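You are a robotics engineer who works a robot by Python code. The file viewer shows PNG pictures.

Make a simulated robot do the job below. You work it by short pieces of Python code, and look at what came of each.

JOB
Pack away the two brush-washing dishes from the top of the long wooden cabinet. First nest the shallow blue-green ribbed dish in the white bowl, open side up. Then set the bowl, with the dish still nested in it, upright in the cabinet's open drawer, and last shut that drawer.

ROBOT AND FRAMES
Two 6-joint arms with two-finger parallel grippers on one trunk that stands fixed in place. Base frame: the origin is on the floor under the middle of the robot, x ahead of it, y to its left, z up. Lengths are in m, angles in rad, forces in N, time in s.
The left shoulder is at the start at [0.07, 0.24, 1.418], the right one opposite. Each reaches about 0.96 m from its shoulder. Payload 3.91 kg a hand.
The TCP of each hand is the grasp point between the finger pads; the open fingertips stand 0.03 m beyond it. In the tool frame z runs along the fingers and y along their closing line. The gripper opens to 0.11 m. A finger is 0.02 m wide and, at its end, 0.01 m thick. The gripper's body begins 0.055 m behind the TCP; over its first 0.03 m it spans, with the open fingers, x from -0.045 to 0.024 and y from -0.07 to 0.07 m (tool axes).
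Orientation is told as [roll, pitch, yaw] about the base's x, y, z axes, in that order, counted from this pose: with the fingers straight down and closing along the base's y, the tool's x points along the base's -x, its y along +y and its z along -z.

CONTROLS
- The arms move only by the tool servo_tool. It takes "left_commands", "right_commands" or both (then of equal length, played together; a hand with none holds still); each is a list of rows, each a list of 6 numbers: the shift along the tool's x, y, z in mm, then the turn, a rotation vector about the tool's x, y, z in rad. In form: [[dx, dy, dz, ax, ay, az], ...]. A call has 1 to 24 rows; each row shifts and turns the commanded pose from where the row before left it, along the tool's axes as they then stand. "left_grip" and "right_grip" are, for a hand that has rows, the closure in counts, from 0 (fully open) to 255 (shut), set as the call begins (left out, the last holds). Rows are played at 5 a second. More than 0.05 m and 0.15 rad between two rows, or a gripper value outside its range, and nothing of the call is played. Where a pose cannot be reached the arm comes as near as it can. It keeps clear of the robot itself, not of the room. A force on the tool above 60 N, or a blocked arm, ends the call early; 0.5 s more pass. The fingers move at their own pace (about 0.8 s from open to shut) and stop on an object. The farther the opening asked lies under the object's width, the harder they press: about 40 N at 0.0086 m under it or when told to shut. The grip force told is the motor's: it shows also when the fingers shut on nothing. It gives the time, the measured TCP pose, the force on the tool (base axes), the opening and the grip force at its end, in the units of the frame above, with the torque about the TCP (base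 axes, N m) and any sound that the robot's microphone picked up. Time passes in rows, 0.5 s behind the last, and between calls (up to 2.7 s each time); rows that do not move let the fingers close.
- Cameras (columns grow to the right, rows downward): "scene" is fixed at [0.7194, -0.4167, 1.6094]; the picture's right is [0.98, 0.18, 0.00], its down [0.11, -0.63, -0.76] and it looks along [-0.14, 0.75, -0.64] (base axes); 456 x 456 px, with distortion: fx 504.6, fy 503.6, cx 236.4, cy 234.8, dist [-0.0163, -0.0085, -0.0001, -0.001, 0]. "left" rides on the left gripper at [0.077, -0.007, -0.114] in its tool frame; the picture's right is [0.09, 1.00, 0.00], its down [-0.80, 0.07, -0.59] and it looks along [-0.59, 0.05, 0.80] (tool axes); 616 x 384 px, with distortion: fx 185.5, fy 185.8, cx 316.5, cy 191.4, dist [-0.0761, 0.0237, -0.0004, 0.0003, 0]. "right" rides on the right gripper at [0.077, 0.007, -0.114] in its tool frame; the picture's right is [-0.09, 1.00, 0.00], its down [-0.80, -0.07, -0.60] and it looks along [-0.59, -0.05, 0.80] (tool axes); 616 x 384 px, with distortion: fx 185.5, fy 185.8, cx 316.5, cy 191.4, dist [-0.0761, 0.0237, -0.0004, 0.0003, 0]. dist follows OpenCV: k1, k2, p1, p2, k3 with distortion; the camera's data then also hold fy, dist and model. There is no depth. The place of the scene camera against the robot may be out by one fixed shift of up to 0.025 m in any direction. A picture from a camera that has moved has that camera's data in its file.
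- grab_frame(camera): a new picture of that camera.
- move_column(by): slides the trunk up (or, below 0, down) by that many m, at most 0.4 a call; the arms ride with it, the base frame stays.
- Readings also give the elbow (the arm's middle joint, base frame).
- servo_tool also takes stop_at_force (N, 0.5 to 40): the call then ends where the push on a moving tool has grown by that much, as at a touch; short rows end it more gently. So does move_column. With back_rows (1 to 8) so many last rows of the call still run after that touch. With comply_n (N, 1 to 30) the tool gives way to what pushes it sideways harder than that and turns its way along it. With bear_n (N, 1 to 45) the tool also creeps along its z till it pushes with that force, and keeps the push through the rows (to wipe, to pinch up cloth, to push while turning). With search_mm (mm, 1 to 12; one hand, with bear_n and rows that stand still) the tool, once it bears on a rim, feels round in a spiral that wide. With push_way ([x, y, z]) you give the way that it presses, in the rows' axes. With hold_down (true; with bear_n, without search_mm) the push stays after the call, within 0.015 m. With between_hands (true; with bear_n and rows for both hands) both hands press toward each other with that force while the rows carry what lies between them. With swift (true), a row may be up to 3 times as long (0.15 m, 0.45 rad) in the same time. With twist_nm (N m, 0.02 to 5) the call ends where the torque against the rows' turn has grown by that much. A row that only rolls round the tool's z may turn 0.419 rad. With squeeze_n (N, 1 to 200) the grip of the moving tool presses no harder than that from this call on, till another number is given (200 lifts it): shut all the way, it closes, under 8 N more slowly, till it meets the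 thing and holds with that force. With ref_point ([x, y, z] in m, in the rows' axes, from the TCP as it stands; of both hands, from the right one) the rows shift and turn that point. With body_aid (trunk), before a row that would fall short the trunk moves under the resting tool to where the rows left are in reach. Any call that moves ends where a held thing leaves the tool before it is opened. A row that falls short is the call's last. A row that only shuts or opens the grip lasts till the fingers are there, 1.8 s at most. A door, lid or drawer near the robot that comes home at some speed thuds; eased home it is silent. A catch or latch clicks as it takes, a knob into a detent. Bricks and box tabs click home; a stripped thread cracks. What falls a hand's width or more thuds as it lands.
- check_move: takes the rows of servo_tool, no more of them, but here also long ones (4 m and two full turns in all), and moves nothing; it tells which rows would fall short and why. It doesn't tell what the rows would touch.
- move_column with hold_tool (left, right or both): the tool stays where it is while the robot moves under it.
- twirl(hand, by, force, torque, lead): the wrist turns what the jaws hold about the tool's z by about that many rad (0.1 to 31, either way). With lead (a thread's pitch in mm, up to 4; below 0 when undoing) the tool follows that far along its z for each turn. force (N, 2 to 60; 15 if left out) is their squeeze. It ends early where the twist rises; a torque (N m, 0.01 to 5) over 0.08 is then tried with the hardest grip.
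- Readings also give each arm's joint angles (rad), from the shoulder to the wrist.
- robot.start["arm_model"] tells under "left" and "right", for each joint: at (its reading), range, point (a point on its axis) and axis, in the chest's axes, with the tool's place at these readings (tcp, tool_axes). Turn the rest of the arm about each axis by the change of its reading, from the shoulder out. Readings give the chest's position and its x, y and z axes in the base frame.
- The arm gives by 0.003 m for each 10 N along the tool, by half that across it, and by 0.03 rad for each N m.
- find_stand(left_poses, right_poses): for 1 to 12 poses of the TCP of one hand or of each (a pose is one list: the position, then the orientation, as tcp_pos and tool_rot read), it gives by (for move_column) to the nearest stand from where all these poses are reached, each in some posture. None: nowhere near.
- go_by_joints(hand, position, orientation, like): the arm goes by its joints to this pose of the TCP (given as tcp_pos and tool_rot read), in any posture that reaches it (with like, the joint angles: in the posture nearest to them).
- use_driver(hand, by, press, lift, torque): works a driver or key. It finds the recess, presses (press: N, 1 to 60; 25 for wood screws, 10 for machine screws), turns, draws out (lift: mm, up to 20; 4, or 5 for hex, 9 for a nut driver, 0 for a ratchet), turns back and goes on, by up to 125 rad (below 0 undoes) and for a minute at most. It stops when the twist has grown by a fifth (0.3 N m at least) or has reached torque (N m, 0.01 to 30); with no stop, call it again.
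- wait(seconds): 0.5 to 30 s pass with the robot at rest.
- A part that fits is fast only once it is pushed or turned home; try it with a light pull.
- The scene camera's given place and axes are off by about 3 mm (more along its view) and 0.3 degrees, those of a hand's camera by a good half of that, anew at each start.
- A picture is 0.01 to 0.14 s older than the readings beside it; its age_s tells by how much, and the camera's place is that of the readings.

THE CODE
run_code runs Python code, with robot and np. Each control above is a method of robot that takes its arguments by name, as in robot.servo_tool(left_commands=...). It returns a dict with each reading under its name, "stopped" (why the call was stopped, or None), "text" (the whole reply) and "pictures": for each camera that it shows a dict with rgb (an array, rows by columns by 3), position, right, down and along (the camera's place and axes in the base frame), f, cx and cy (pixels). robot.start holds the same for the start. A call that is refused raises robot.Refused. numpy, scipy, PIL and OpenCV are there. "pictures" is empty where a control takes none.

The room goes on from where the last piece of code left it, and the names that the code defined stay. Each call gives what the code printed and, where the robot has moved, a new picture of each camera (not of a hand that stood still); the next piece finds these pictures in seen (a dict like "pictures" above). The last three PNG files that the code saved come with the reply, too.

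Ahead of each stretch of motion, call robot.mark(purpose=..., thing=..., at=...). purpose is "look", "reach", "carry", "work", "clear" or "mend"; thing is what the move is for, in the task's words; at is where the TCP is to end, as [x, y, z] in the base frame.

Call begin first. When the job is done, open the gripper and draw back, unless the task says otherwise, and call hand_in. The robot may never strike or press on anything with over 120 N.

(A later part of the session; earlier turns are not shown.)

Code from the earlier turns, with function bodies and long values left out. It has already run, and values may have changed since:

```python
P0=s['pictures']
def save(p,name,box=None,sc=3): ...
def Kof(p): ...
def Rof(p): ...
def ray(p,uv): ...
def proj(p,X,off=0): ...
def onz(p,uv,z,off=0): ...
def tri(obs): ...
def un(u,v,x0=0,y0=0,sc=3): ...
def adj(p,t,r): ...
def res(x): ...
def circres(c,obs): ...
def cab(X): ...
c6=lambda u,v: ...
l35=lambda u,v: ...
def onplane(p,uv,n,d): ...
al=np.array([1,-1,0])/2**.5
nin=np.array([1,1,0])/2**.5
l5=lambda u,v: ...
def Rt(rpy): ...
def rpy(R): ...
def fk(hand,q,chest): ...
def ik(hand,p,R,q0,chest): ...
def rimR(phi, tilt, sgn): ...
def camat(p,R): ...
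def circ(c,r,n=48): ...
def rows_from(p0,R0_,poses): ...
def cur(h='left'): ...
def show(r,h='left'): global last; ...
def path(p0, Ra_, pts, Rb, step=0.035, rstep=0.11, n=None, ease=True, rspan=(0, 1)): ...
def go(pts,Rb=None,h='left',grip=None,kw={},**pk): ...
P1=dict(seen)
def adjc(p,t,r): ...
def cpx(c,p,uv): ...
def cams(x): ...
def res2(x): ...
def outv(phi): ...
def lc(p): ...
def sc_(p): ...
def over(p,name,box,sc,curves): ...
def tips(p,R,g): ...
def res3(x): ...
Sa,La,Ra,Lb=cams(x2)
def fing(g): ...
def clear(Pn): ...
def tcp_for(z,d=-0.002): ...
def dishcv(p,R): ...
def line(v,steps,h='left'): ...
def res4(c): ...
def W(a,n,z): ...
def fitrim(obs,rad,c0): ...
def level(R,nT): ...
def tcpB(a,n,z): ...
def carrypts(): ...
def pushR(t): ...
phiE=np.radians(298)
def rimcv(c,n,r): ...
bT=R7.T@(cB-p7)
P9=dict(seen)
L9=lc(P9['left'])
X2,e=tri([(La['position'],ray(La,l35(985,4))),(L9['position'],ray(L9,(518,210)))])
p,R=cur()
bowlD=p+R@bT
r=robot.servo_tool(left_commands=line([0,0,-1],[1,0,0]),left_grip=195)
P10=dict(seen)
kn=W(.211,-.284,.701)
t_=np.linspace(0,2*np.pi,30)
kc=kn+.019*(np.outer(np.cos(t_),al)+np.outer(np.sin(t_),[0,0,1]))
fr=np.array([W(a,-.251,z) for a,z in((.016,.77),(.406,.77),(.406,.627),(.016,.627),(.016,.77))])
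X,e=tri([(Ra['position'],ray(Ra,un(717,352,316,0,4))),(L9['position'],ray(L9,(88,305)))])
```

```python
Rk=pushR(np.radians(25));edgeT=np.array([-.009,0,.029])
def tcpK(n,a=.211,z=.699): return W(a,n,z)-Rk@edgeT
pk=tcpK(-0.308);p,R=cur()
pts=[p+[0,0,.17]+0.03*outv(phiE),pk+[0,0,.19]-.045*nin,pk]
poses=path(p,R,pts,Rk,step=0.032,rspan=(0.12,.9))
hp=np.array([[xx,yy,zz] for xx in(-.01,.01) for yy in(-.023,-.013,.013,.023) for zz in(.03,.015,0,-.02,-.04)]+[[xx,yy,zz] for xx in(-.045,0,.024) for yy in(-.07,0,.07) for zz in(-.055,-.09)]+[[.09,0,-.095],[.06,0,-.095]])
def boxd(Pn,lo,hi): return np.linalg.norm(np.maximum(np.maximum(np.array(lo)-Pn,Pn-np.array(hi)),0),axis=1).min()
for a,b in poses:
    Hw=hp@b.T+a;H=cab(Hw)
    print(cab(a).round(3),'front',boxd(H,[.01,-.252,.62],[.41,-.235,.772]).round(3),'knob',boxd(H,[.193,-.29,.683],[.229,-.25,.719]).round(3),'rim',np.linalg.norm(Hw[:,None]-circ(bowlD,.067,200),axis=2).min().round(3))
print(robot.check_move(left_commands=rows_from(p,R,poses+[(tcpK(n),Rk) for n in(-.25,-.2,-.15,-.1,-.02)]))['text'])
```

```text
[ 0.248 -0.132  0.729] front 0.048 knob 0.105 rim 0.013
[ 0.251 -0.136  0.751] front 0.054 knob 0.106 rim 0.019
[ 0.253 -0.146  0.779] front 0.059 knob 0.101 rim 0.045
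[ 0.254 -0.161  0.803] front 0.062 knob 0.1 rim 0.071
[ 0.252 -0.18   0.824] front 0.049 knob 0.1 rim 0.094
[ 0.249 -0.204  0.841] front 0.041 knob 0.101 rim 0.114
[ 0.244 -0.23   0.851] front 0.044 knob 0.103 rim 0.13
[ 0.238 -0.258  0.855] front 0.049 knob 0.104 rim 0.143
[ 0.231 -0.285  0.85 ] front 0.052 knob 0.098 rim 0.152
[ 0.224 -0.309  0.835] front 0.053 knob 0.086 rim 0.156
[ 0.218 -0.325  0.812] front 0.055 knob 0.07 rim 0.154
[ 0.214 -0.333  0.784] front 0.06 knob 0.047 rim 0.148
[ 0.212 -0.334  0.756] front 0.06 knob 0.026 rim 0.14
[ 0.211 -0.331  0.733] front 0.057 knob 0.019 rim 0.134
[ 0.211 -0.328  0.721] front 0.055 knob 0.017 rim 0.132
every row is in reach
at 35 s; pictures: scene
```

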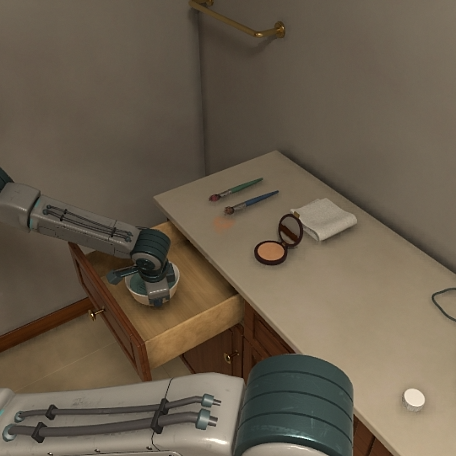

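```python
rows=rows_from(p,R,poses)
robot.mark(purpose='clear',thing='white bowl',at=poses[2][0].tolist())
r=robot.servo_tool(left_commands=rows[:3]);show(r)
if not r['stopped']:
    robot.mark(purpose='reach',thing="cabinet's open drawer",at=pk.tolist())
    r=robot.servo_tool(left_commands=rows[3:],left_grip=240);show(r)
p,R=cur();print(cab(p+R@edgeT))
```

```text
{'stopped': None, 'time_s': 36.0, 'left_tcp_pos': [0.375, 0.3561, 0.7794], 'left_tool_rot': [0.265, -0.034, 0.512], 'left_force': [-0.9, 0.0, 1.3], 'left_wrist_torque': [0.01, -0.01, -0.03], 'left_finger_gap': 0.0264, 'left_grip_force': 0.0, 'left_joint angles': [-0.133, 0.161, 0.0, 1.581, -0.087, -1.548, 0.536], 'left_elbow': [0.0361, 0.3071, 1.0313], "left joints allow a turn about the tool's z of": [3.491, -2.443], 'chest position': [0.0039, 0.0012, 1.4319]}
{'stopped': None, 'time_s': 38.9, 'left_tcp_pos': [0.2148, 0.2571, 0.7246], 'left_tool_rot': [0.005, -0.432, 0.783], 'left_force': [0.1, 0.1, 0.2], 'left_wrist_torque': [-0.01, 0.0, 0.01], 'left_finger_gap': 0.0066, 'left_grip_force': 0.1, 'left_joint angles': [-0.613, -0.103, 0.0, 1.684, -0.52, -0.799, 1.028], 'left_elbow': [-0.1458, 0.1988, 1.0875], "left joints allow a turn about the tool's z of": [4.014, -1.92], 'chest position': [0.0032, -0.0, 1.4325]}
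[ 0.21016322 -0.3087051   0.70203274]
at 39 s; pictures: scene, left
```

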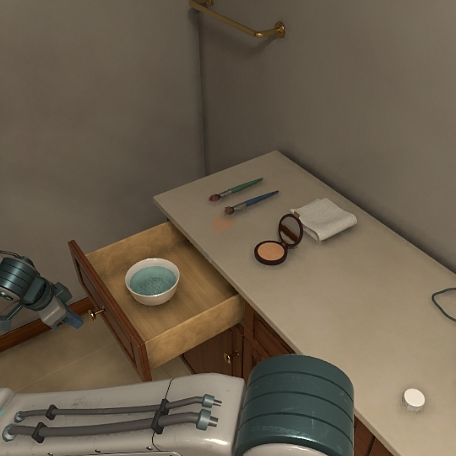

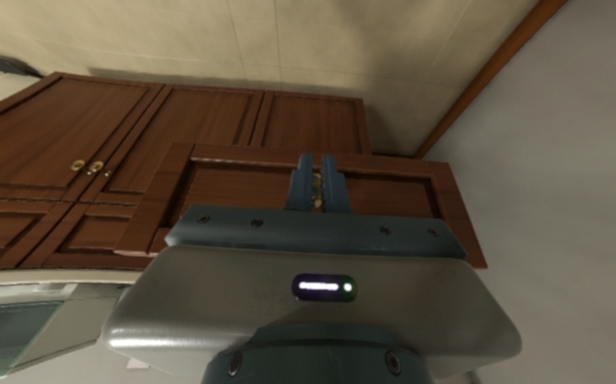

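```python
P11=dict(seen);p,R=cur()
over(lc(P11['left']),'a.png',(220,90,420,230),6,[(kc,(0,255,0))])
over(sc_(P11['scene']),'b.png',(40,210,250,395),6,[(circ(bowlD,.0687),(255,0,0))])
```

```text
at 39 s; pictures: a.png, b.png
```

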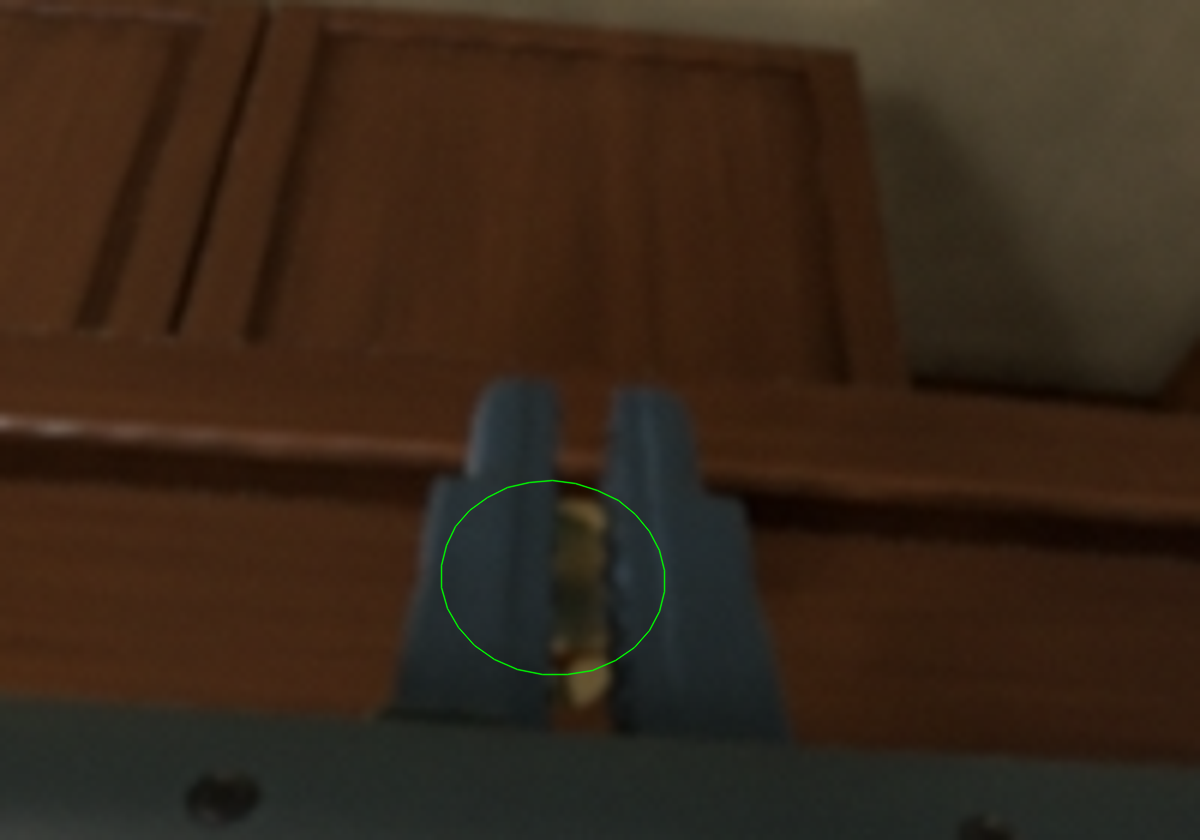

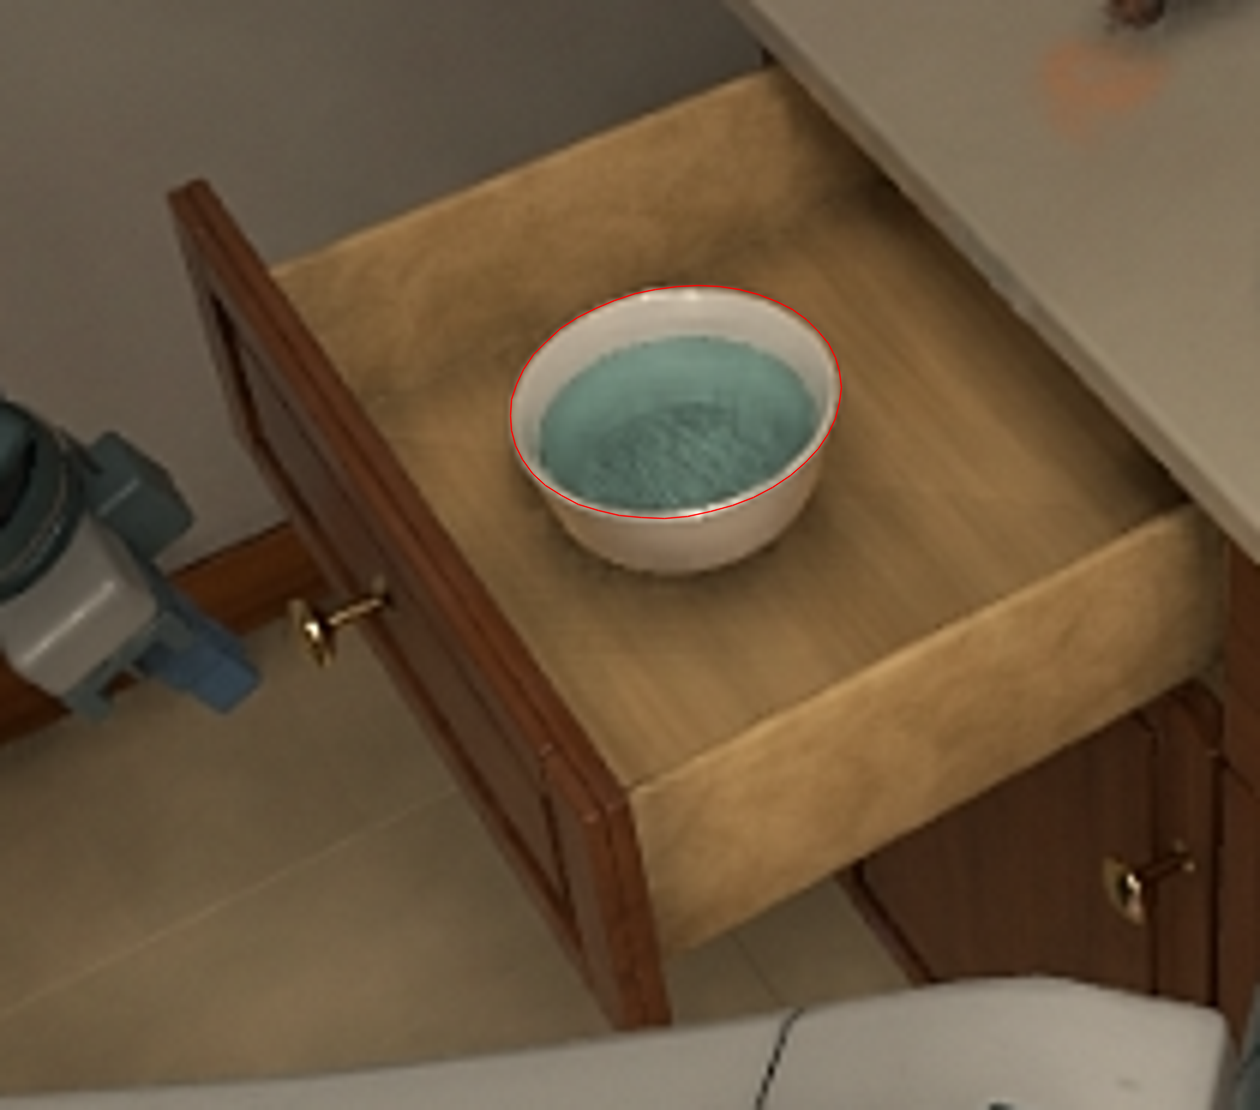

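```python
st=np.array([7,7,5,5,7,10]+[14]*13+[13,11,8,5,4]);print(st.sum(),len(st))
p,R=cur();n0=cab(p+R@edgeT)[1]
poses=[(tcpK(n0+d/1000,a=.2095,z=.699),Rk) for d in np.cumsum(st)]
robot.mark(purpose='work',thing="cabinet's open drawer",at=tcpK(-0.027).tolist())
r=robot.servo_tool(left_commands=rows_from(p,R,poses));show(r);p,R=cur();print(cab(p+R@edgeT))
```

```text
264 24
{'stopped': None, 'time_s': 44.1, 'left_tcp_pos': [0.4002, 0.4432, 0.72], 'left_tool_rot': [0.0, -0.436, 0.786], 'left_force': [-2.6, -2.8, -0.2], 'left_wrist_torque': [-0.04, 0.05, 0.02], 'left_finger_gap': 0.0065, 'left_grip_force': 0.1, 'left_joint angles': [-0.192, 0.298, 0.0, 1.375, -0.052, -0.89, 0.915], 'left_elbow': [0.0148, 0.3579, 1.0449], "left joints allow a turn about the tool's z of": [3.84, -2.094], 'chest position': [0.0026, 0.0014, 1.4331]}
[ 0.20975225 -0.04592496  0.69751386]
at 44 s; pictures: scene, left
```

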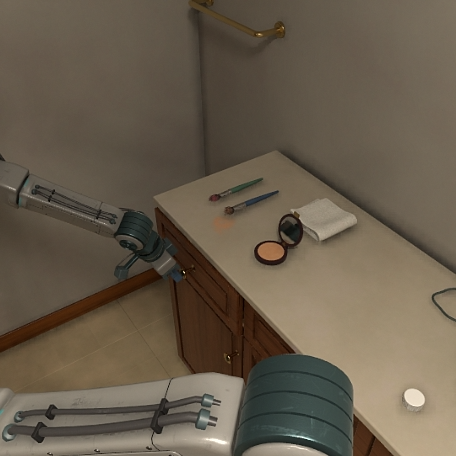

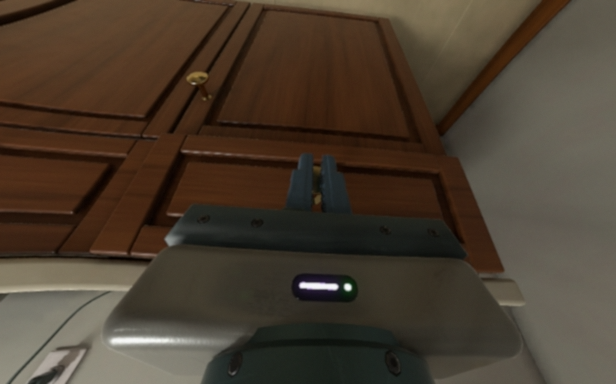

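```python
r=robot.servo_tool(left_commands=line(nin,[4,4,3,3,2,2]+[1.5]*9),stop_at_force=9);show(r);p,R=cur();print(cab(p+R@edgeT));print(r['text'][-400:])
```

```text
{'stopped': "stopped in row 9 (left hand): the force on the tool changed by as much as was asked; the commanded pose now lies on the row's line, as far along as the tool got", 'time_s': 46.4, 'left_tcp_pos': [0.4118, 0.4553, 0.7213], 'left_tool_rot': [0.001, -0.431, 0.786], 'left_force': [-2.0, -2.9, -0.7], 'left_wrist_torque': [-0.04, 0.08, 0.01], 'left_finger_gap': 0.0069, 'left_grip_force': 0.4, 'left_joint angles': [-0.161, 0.314, 0.0, 1.344, -0.024, -0.89, 0.897], 'left_elbow': [0.0232, 0.3667, 1.0499], "left joints allow a turn about the tool's z of": [3.84, -2.094], 'chest position': [0.0026, 0.0012, 1.4331], 'heard': 'thud'}
[ 0.20936976 -0.02927924  0.69871212]
left joints allow a turn about the tool's z of: [3.84, -2.094]
trunk travel left (down, up): [-0.928, 0.012]
chest position: [0.0026, 0.0012, 1.4331]
chest axes: [[1.0, 0.0, -0.0023], [0.0, 1.0, -0.0003], [0.0023, 0.0003, 1.0]]
heard: thud
stopped in row 9 (left hand): the force on the tool changed by as much as was asked; the commanded pose now lies on the row's line, as far along as the tool got
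at 46 s; pictures: scene, left
```

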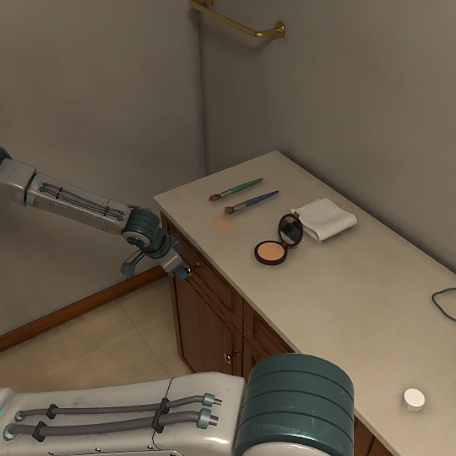

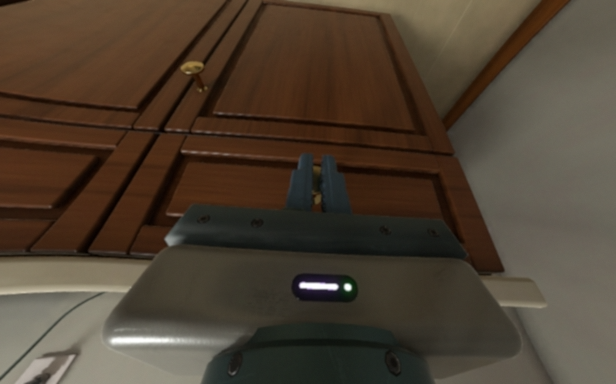

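```python
save(seen['left'],'a.png',box=(0,20,300,300),sc=4)
save(seen['scene'],'b.png',box=(140,190,320,410),sc=5)
```

```text
at 46 s; pictures: a.png, b.png
```

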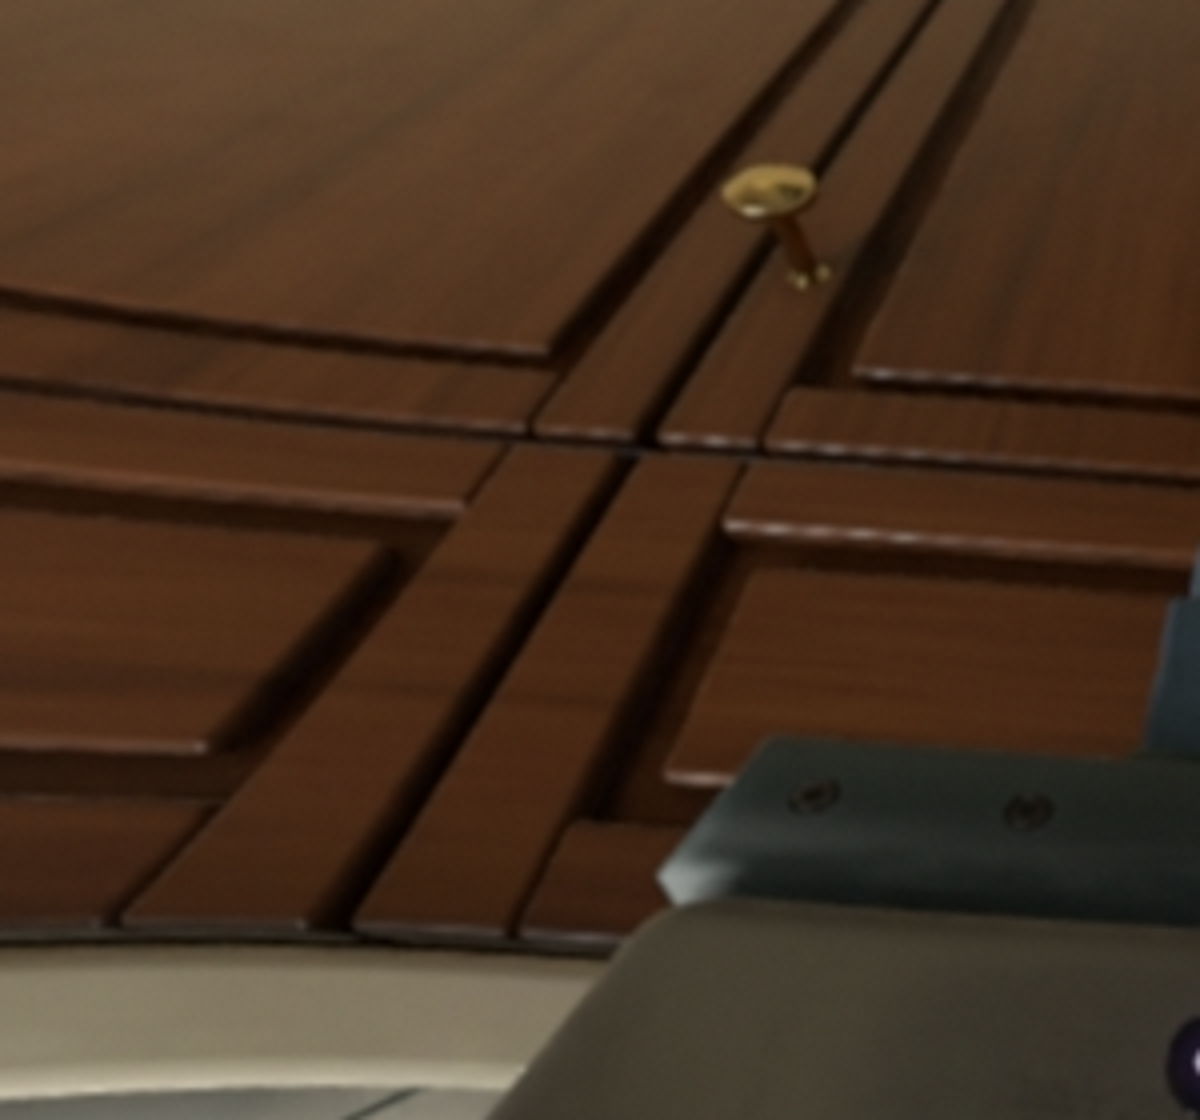

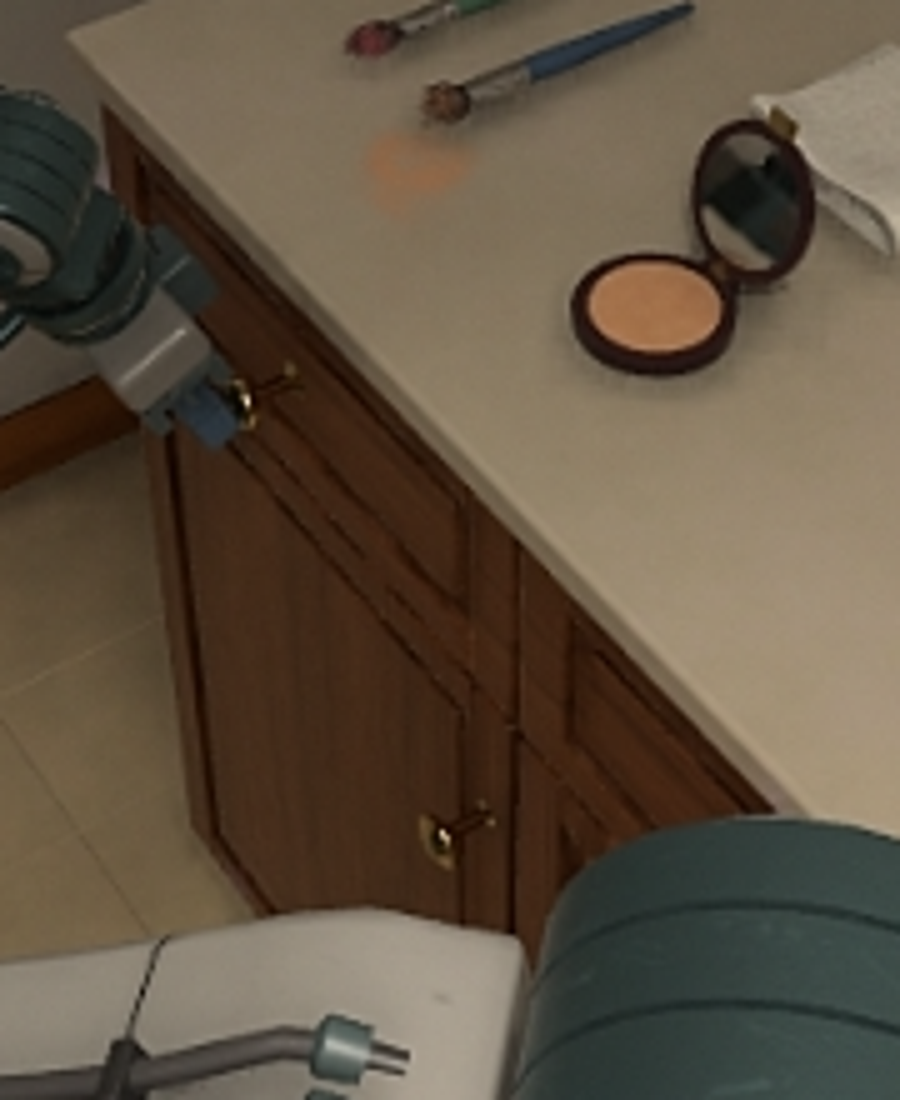

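```python
p,R=cur();pe=p-0.12*nin+[0,0,.08]
robot.mark(purpose='clear',thing="cabinet's drawer",at=pe.tolist())
r=go([p-0.06*nin,pe],grip=0,step=0.03)
```

```text
{'stopped': None, 'time_s': 48.1, 'left_tcp_pos': [0.328, 0.3691, 0.7993], 'left_tool_rot': [-0.005, -0.434, 0.788], 'left_force': [-0.9, 0.0, -0.3], 'left_wrist_torque': [0.03, 0.0, -0.01], 'left_finger_gap': 0.1098, 'left_grip_force': 0.2, 'left_joint angles': [-0.435, 0.216, 0.0, 1.819, -0.159, -1.1, 0.96], 'left_elbow': [-0.0812, 0.3283, 1.0584], "left joints allow a turn about the tool's z of": [3.84, -1.92], 'chest position': [0.0027, 0.0012, 1.433]}
at 48 s; pictures: scene, left
```

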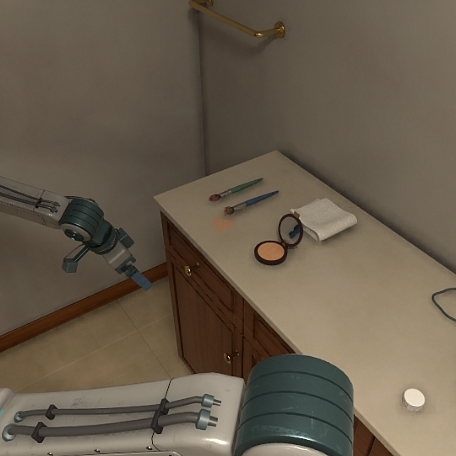

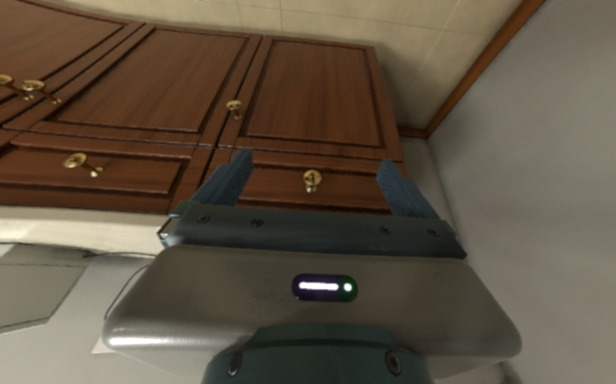

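```python
g=robot.grab_frame(camera='right')['pictures']['right']
save(np.hstack([P0['scene']['rgb'][130:,100:],seen['scene']['rgb'][130:,100:]]),'a.png',sc=2.2)
save(np.hstack([P0['right']['rgb'],g['rgb']]),'b.png',sc=1.3)
```

```text
at 48 s; pictures: a.png, b.png
```

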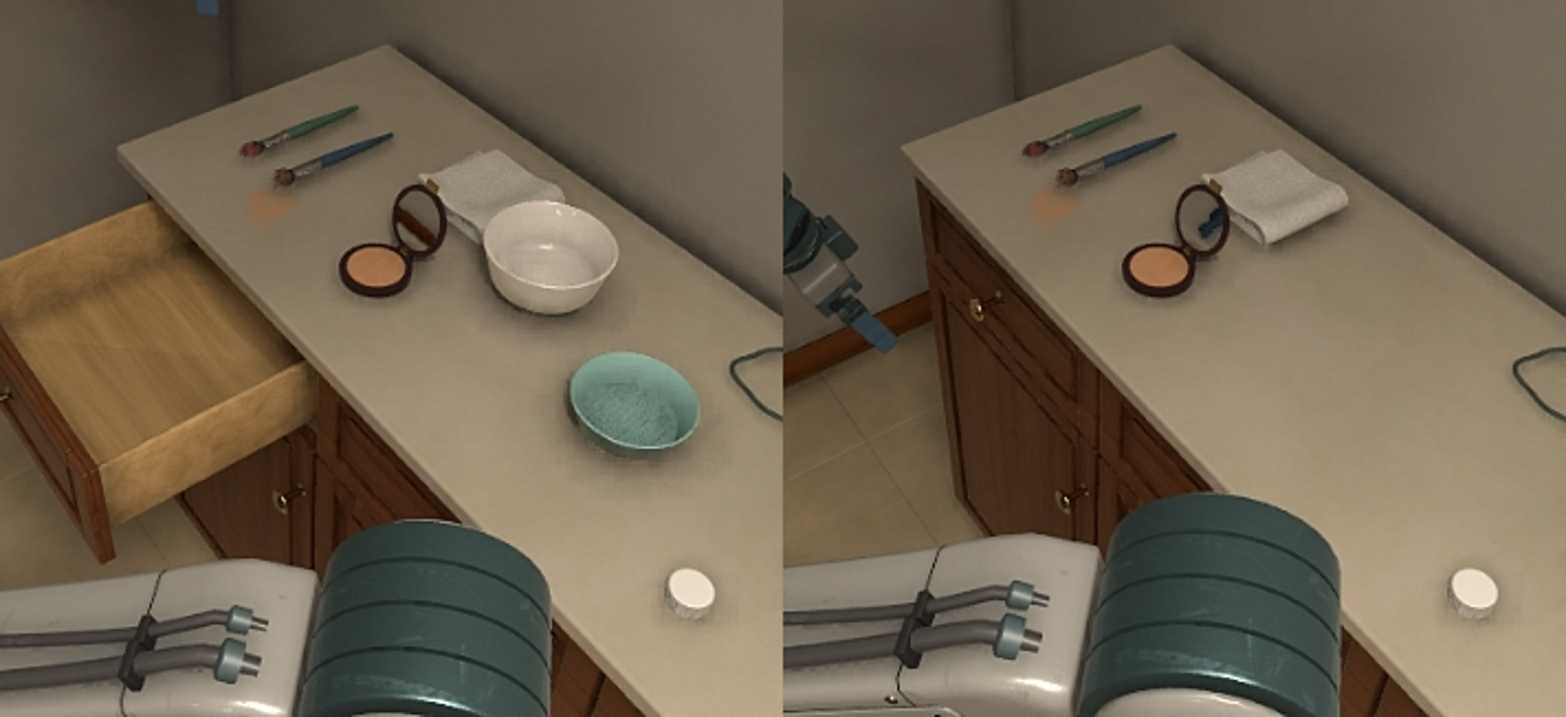

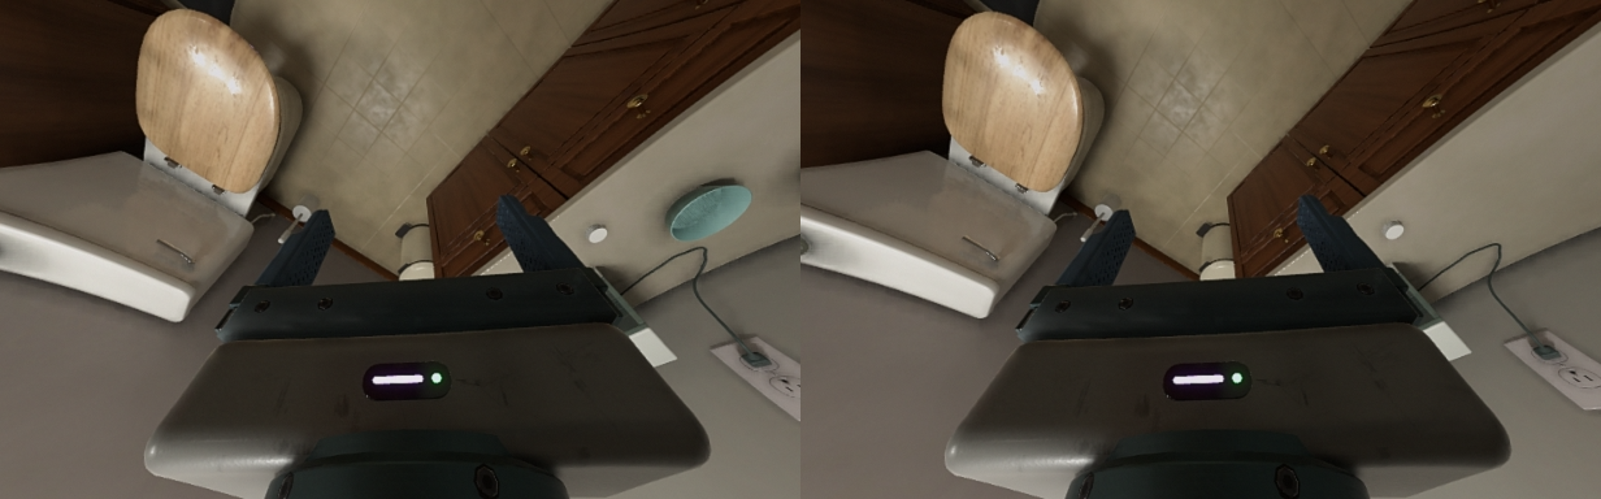

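Request:
hand_in()

```text
Handed in.
```

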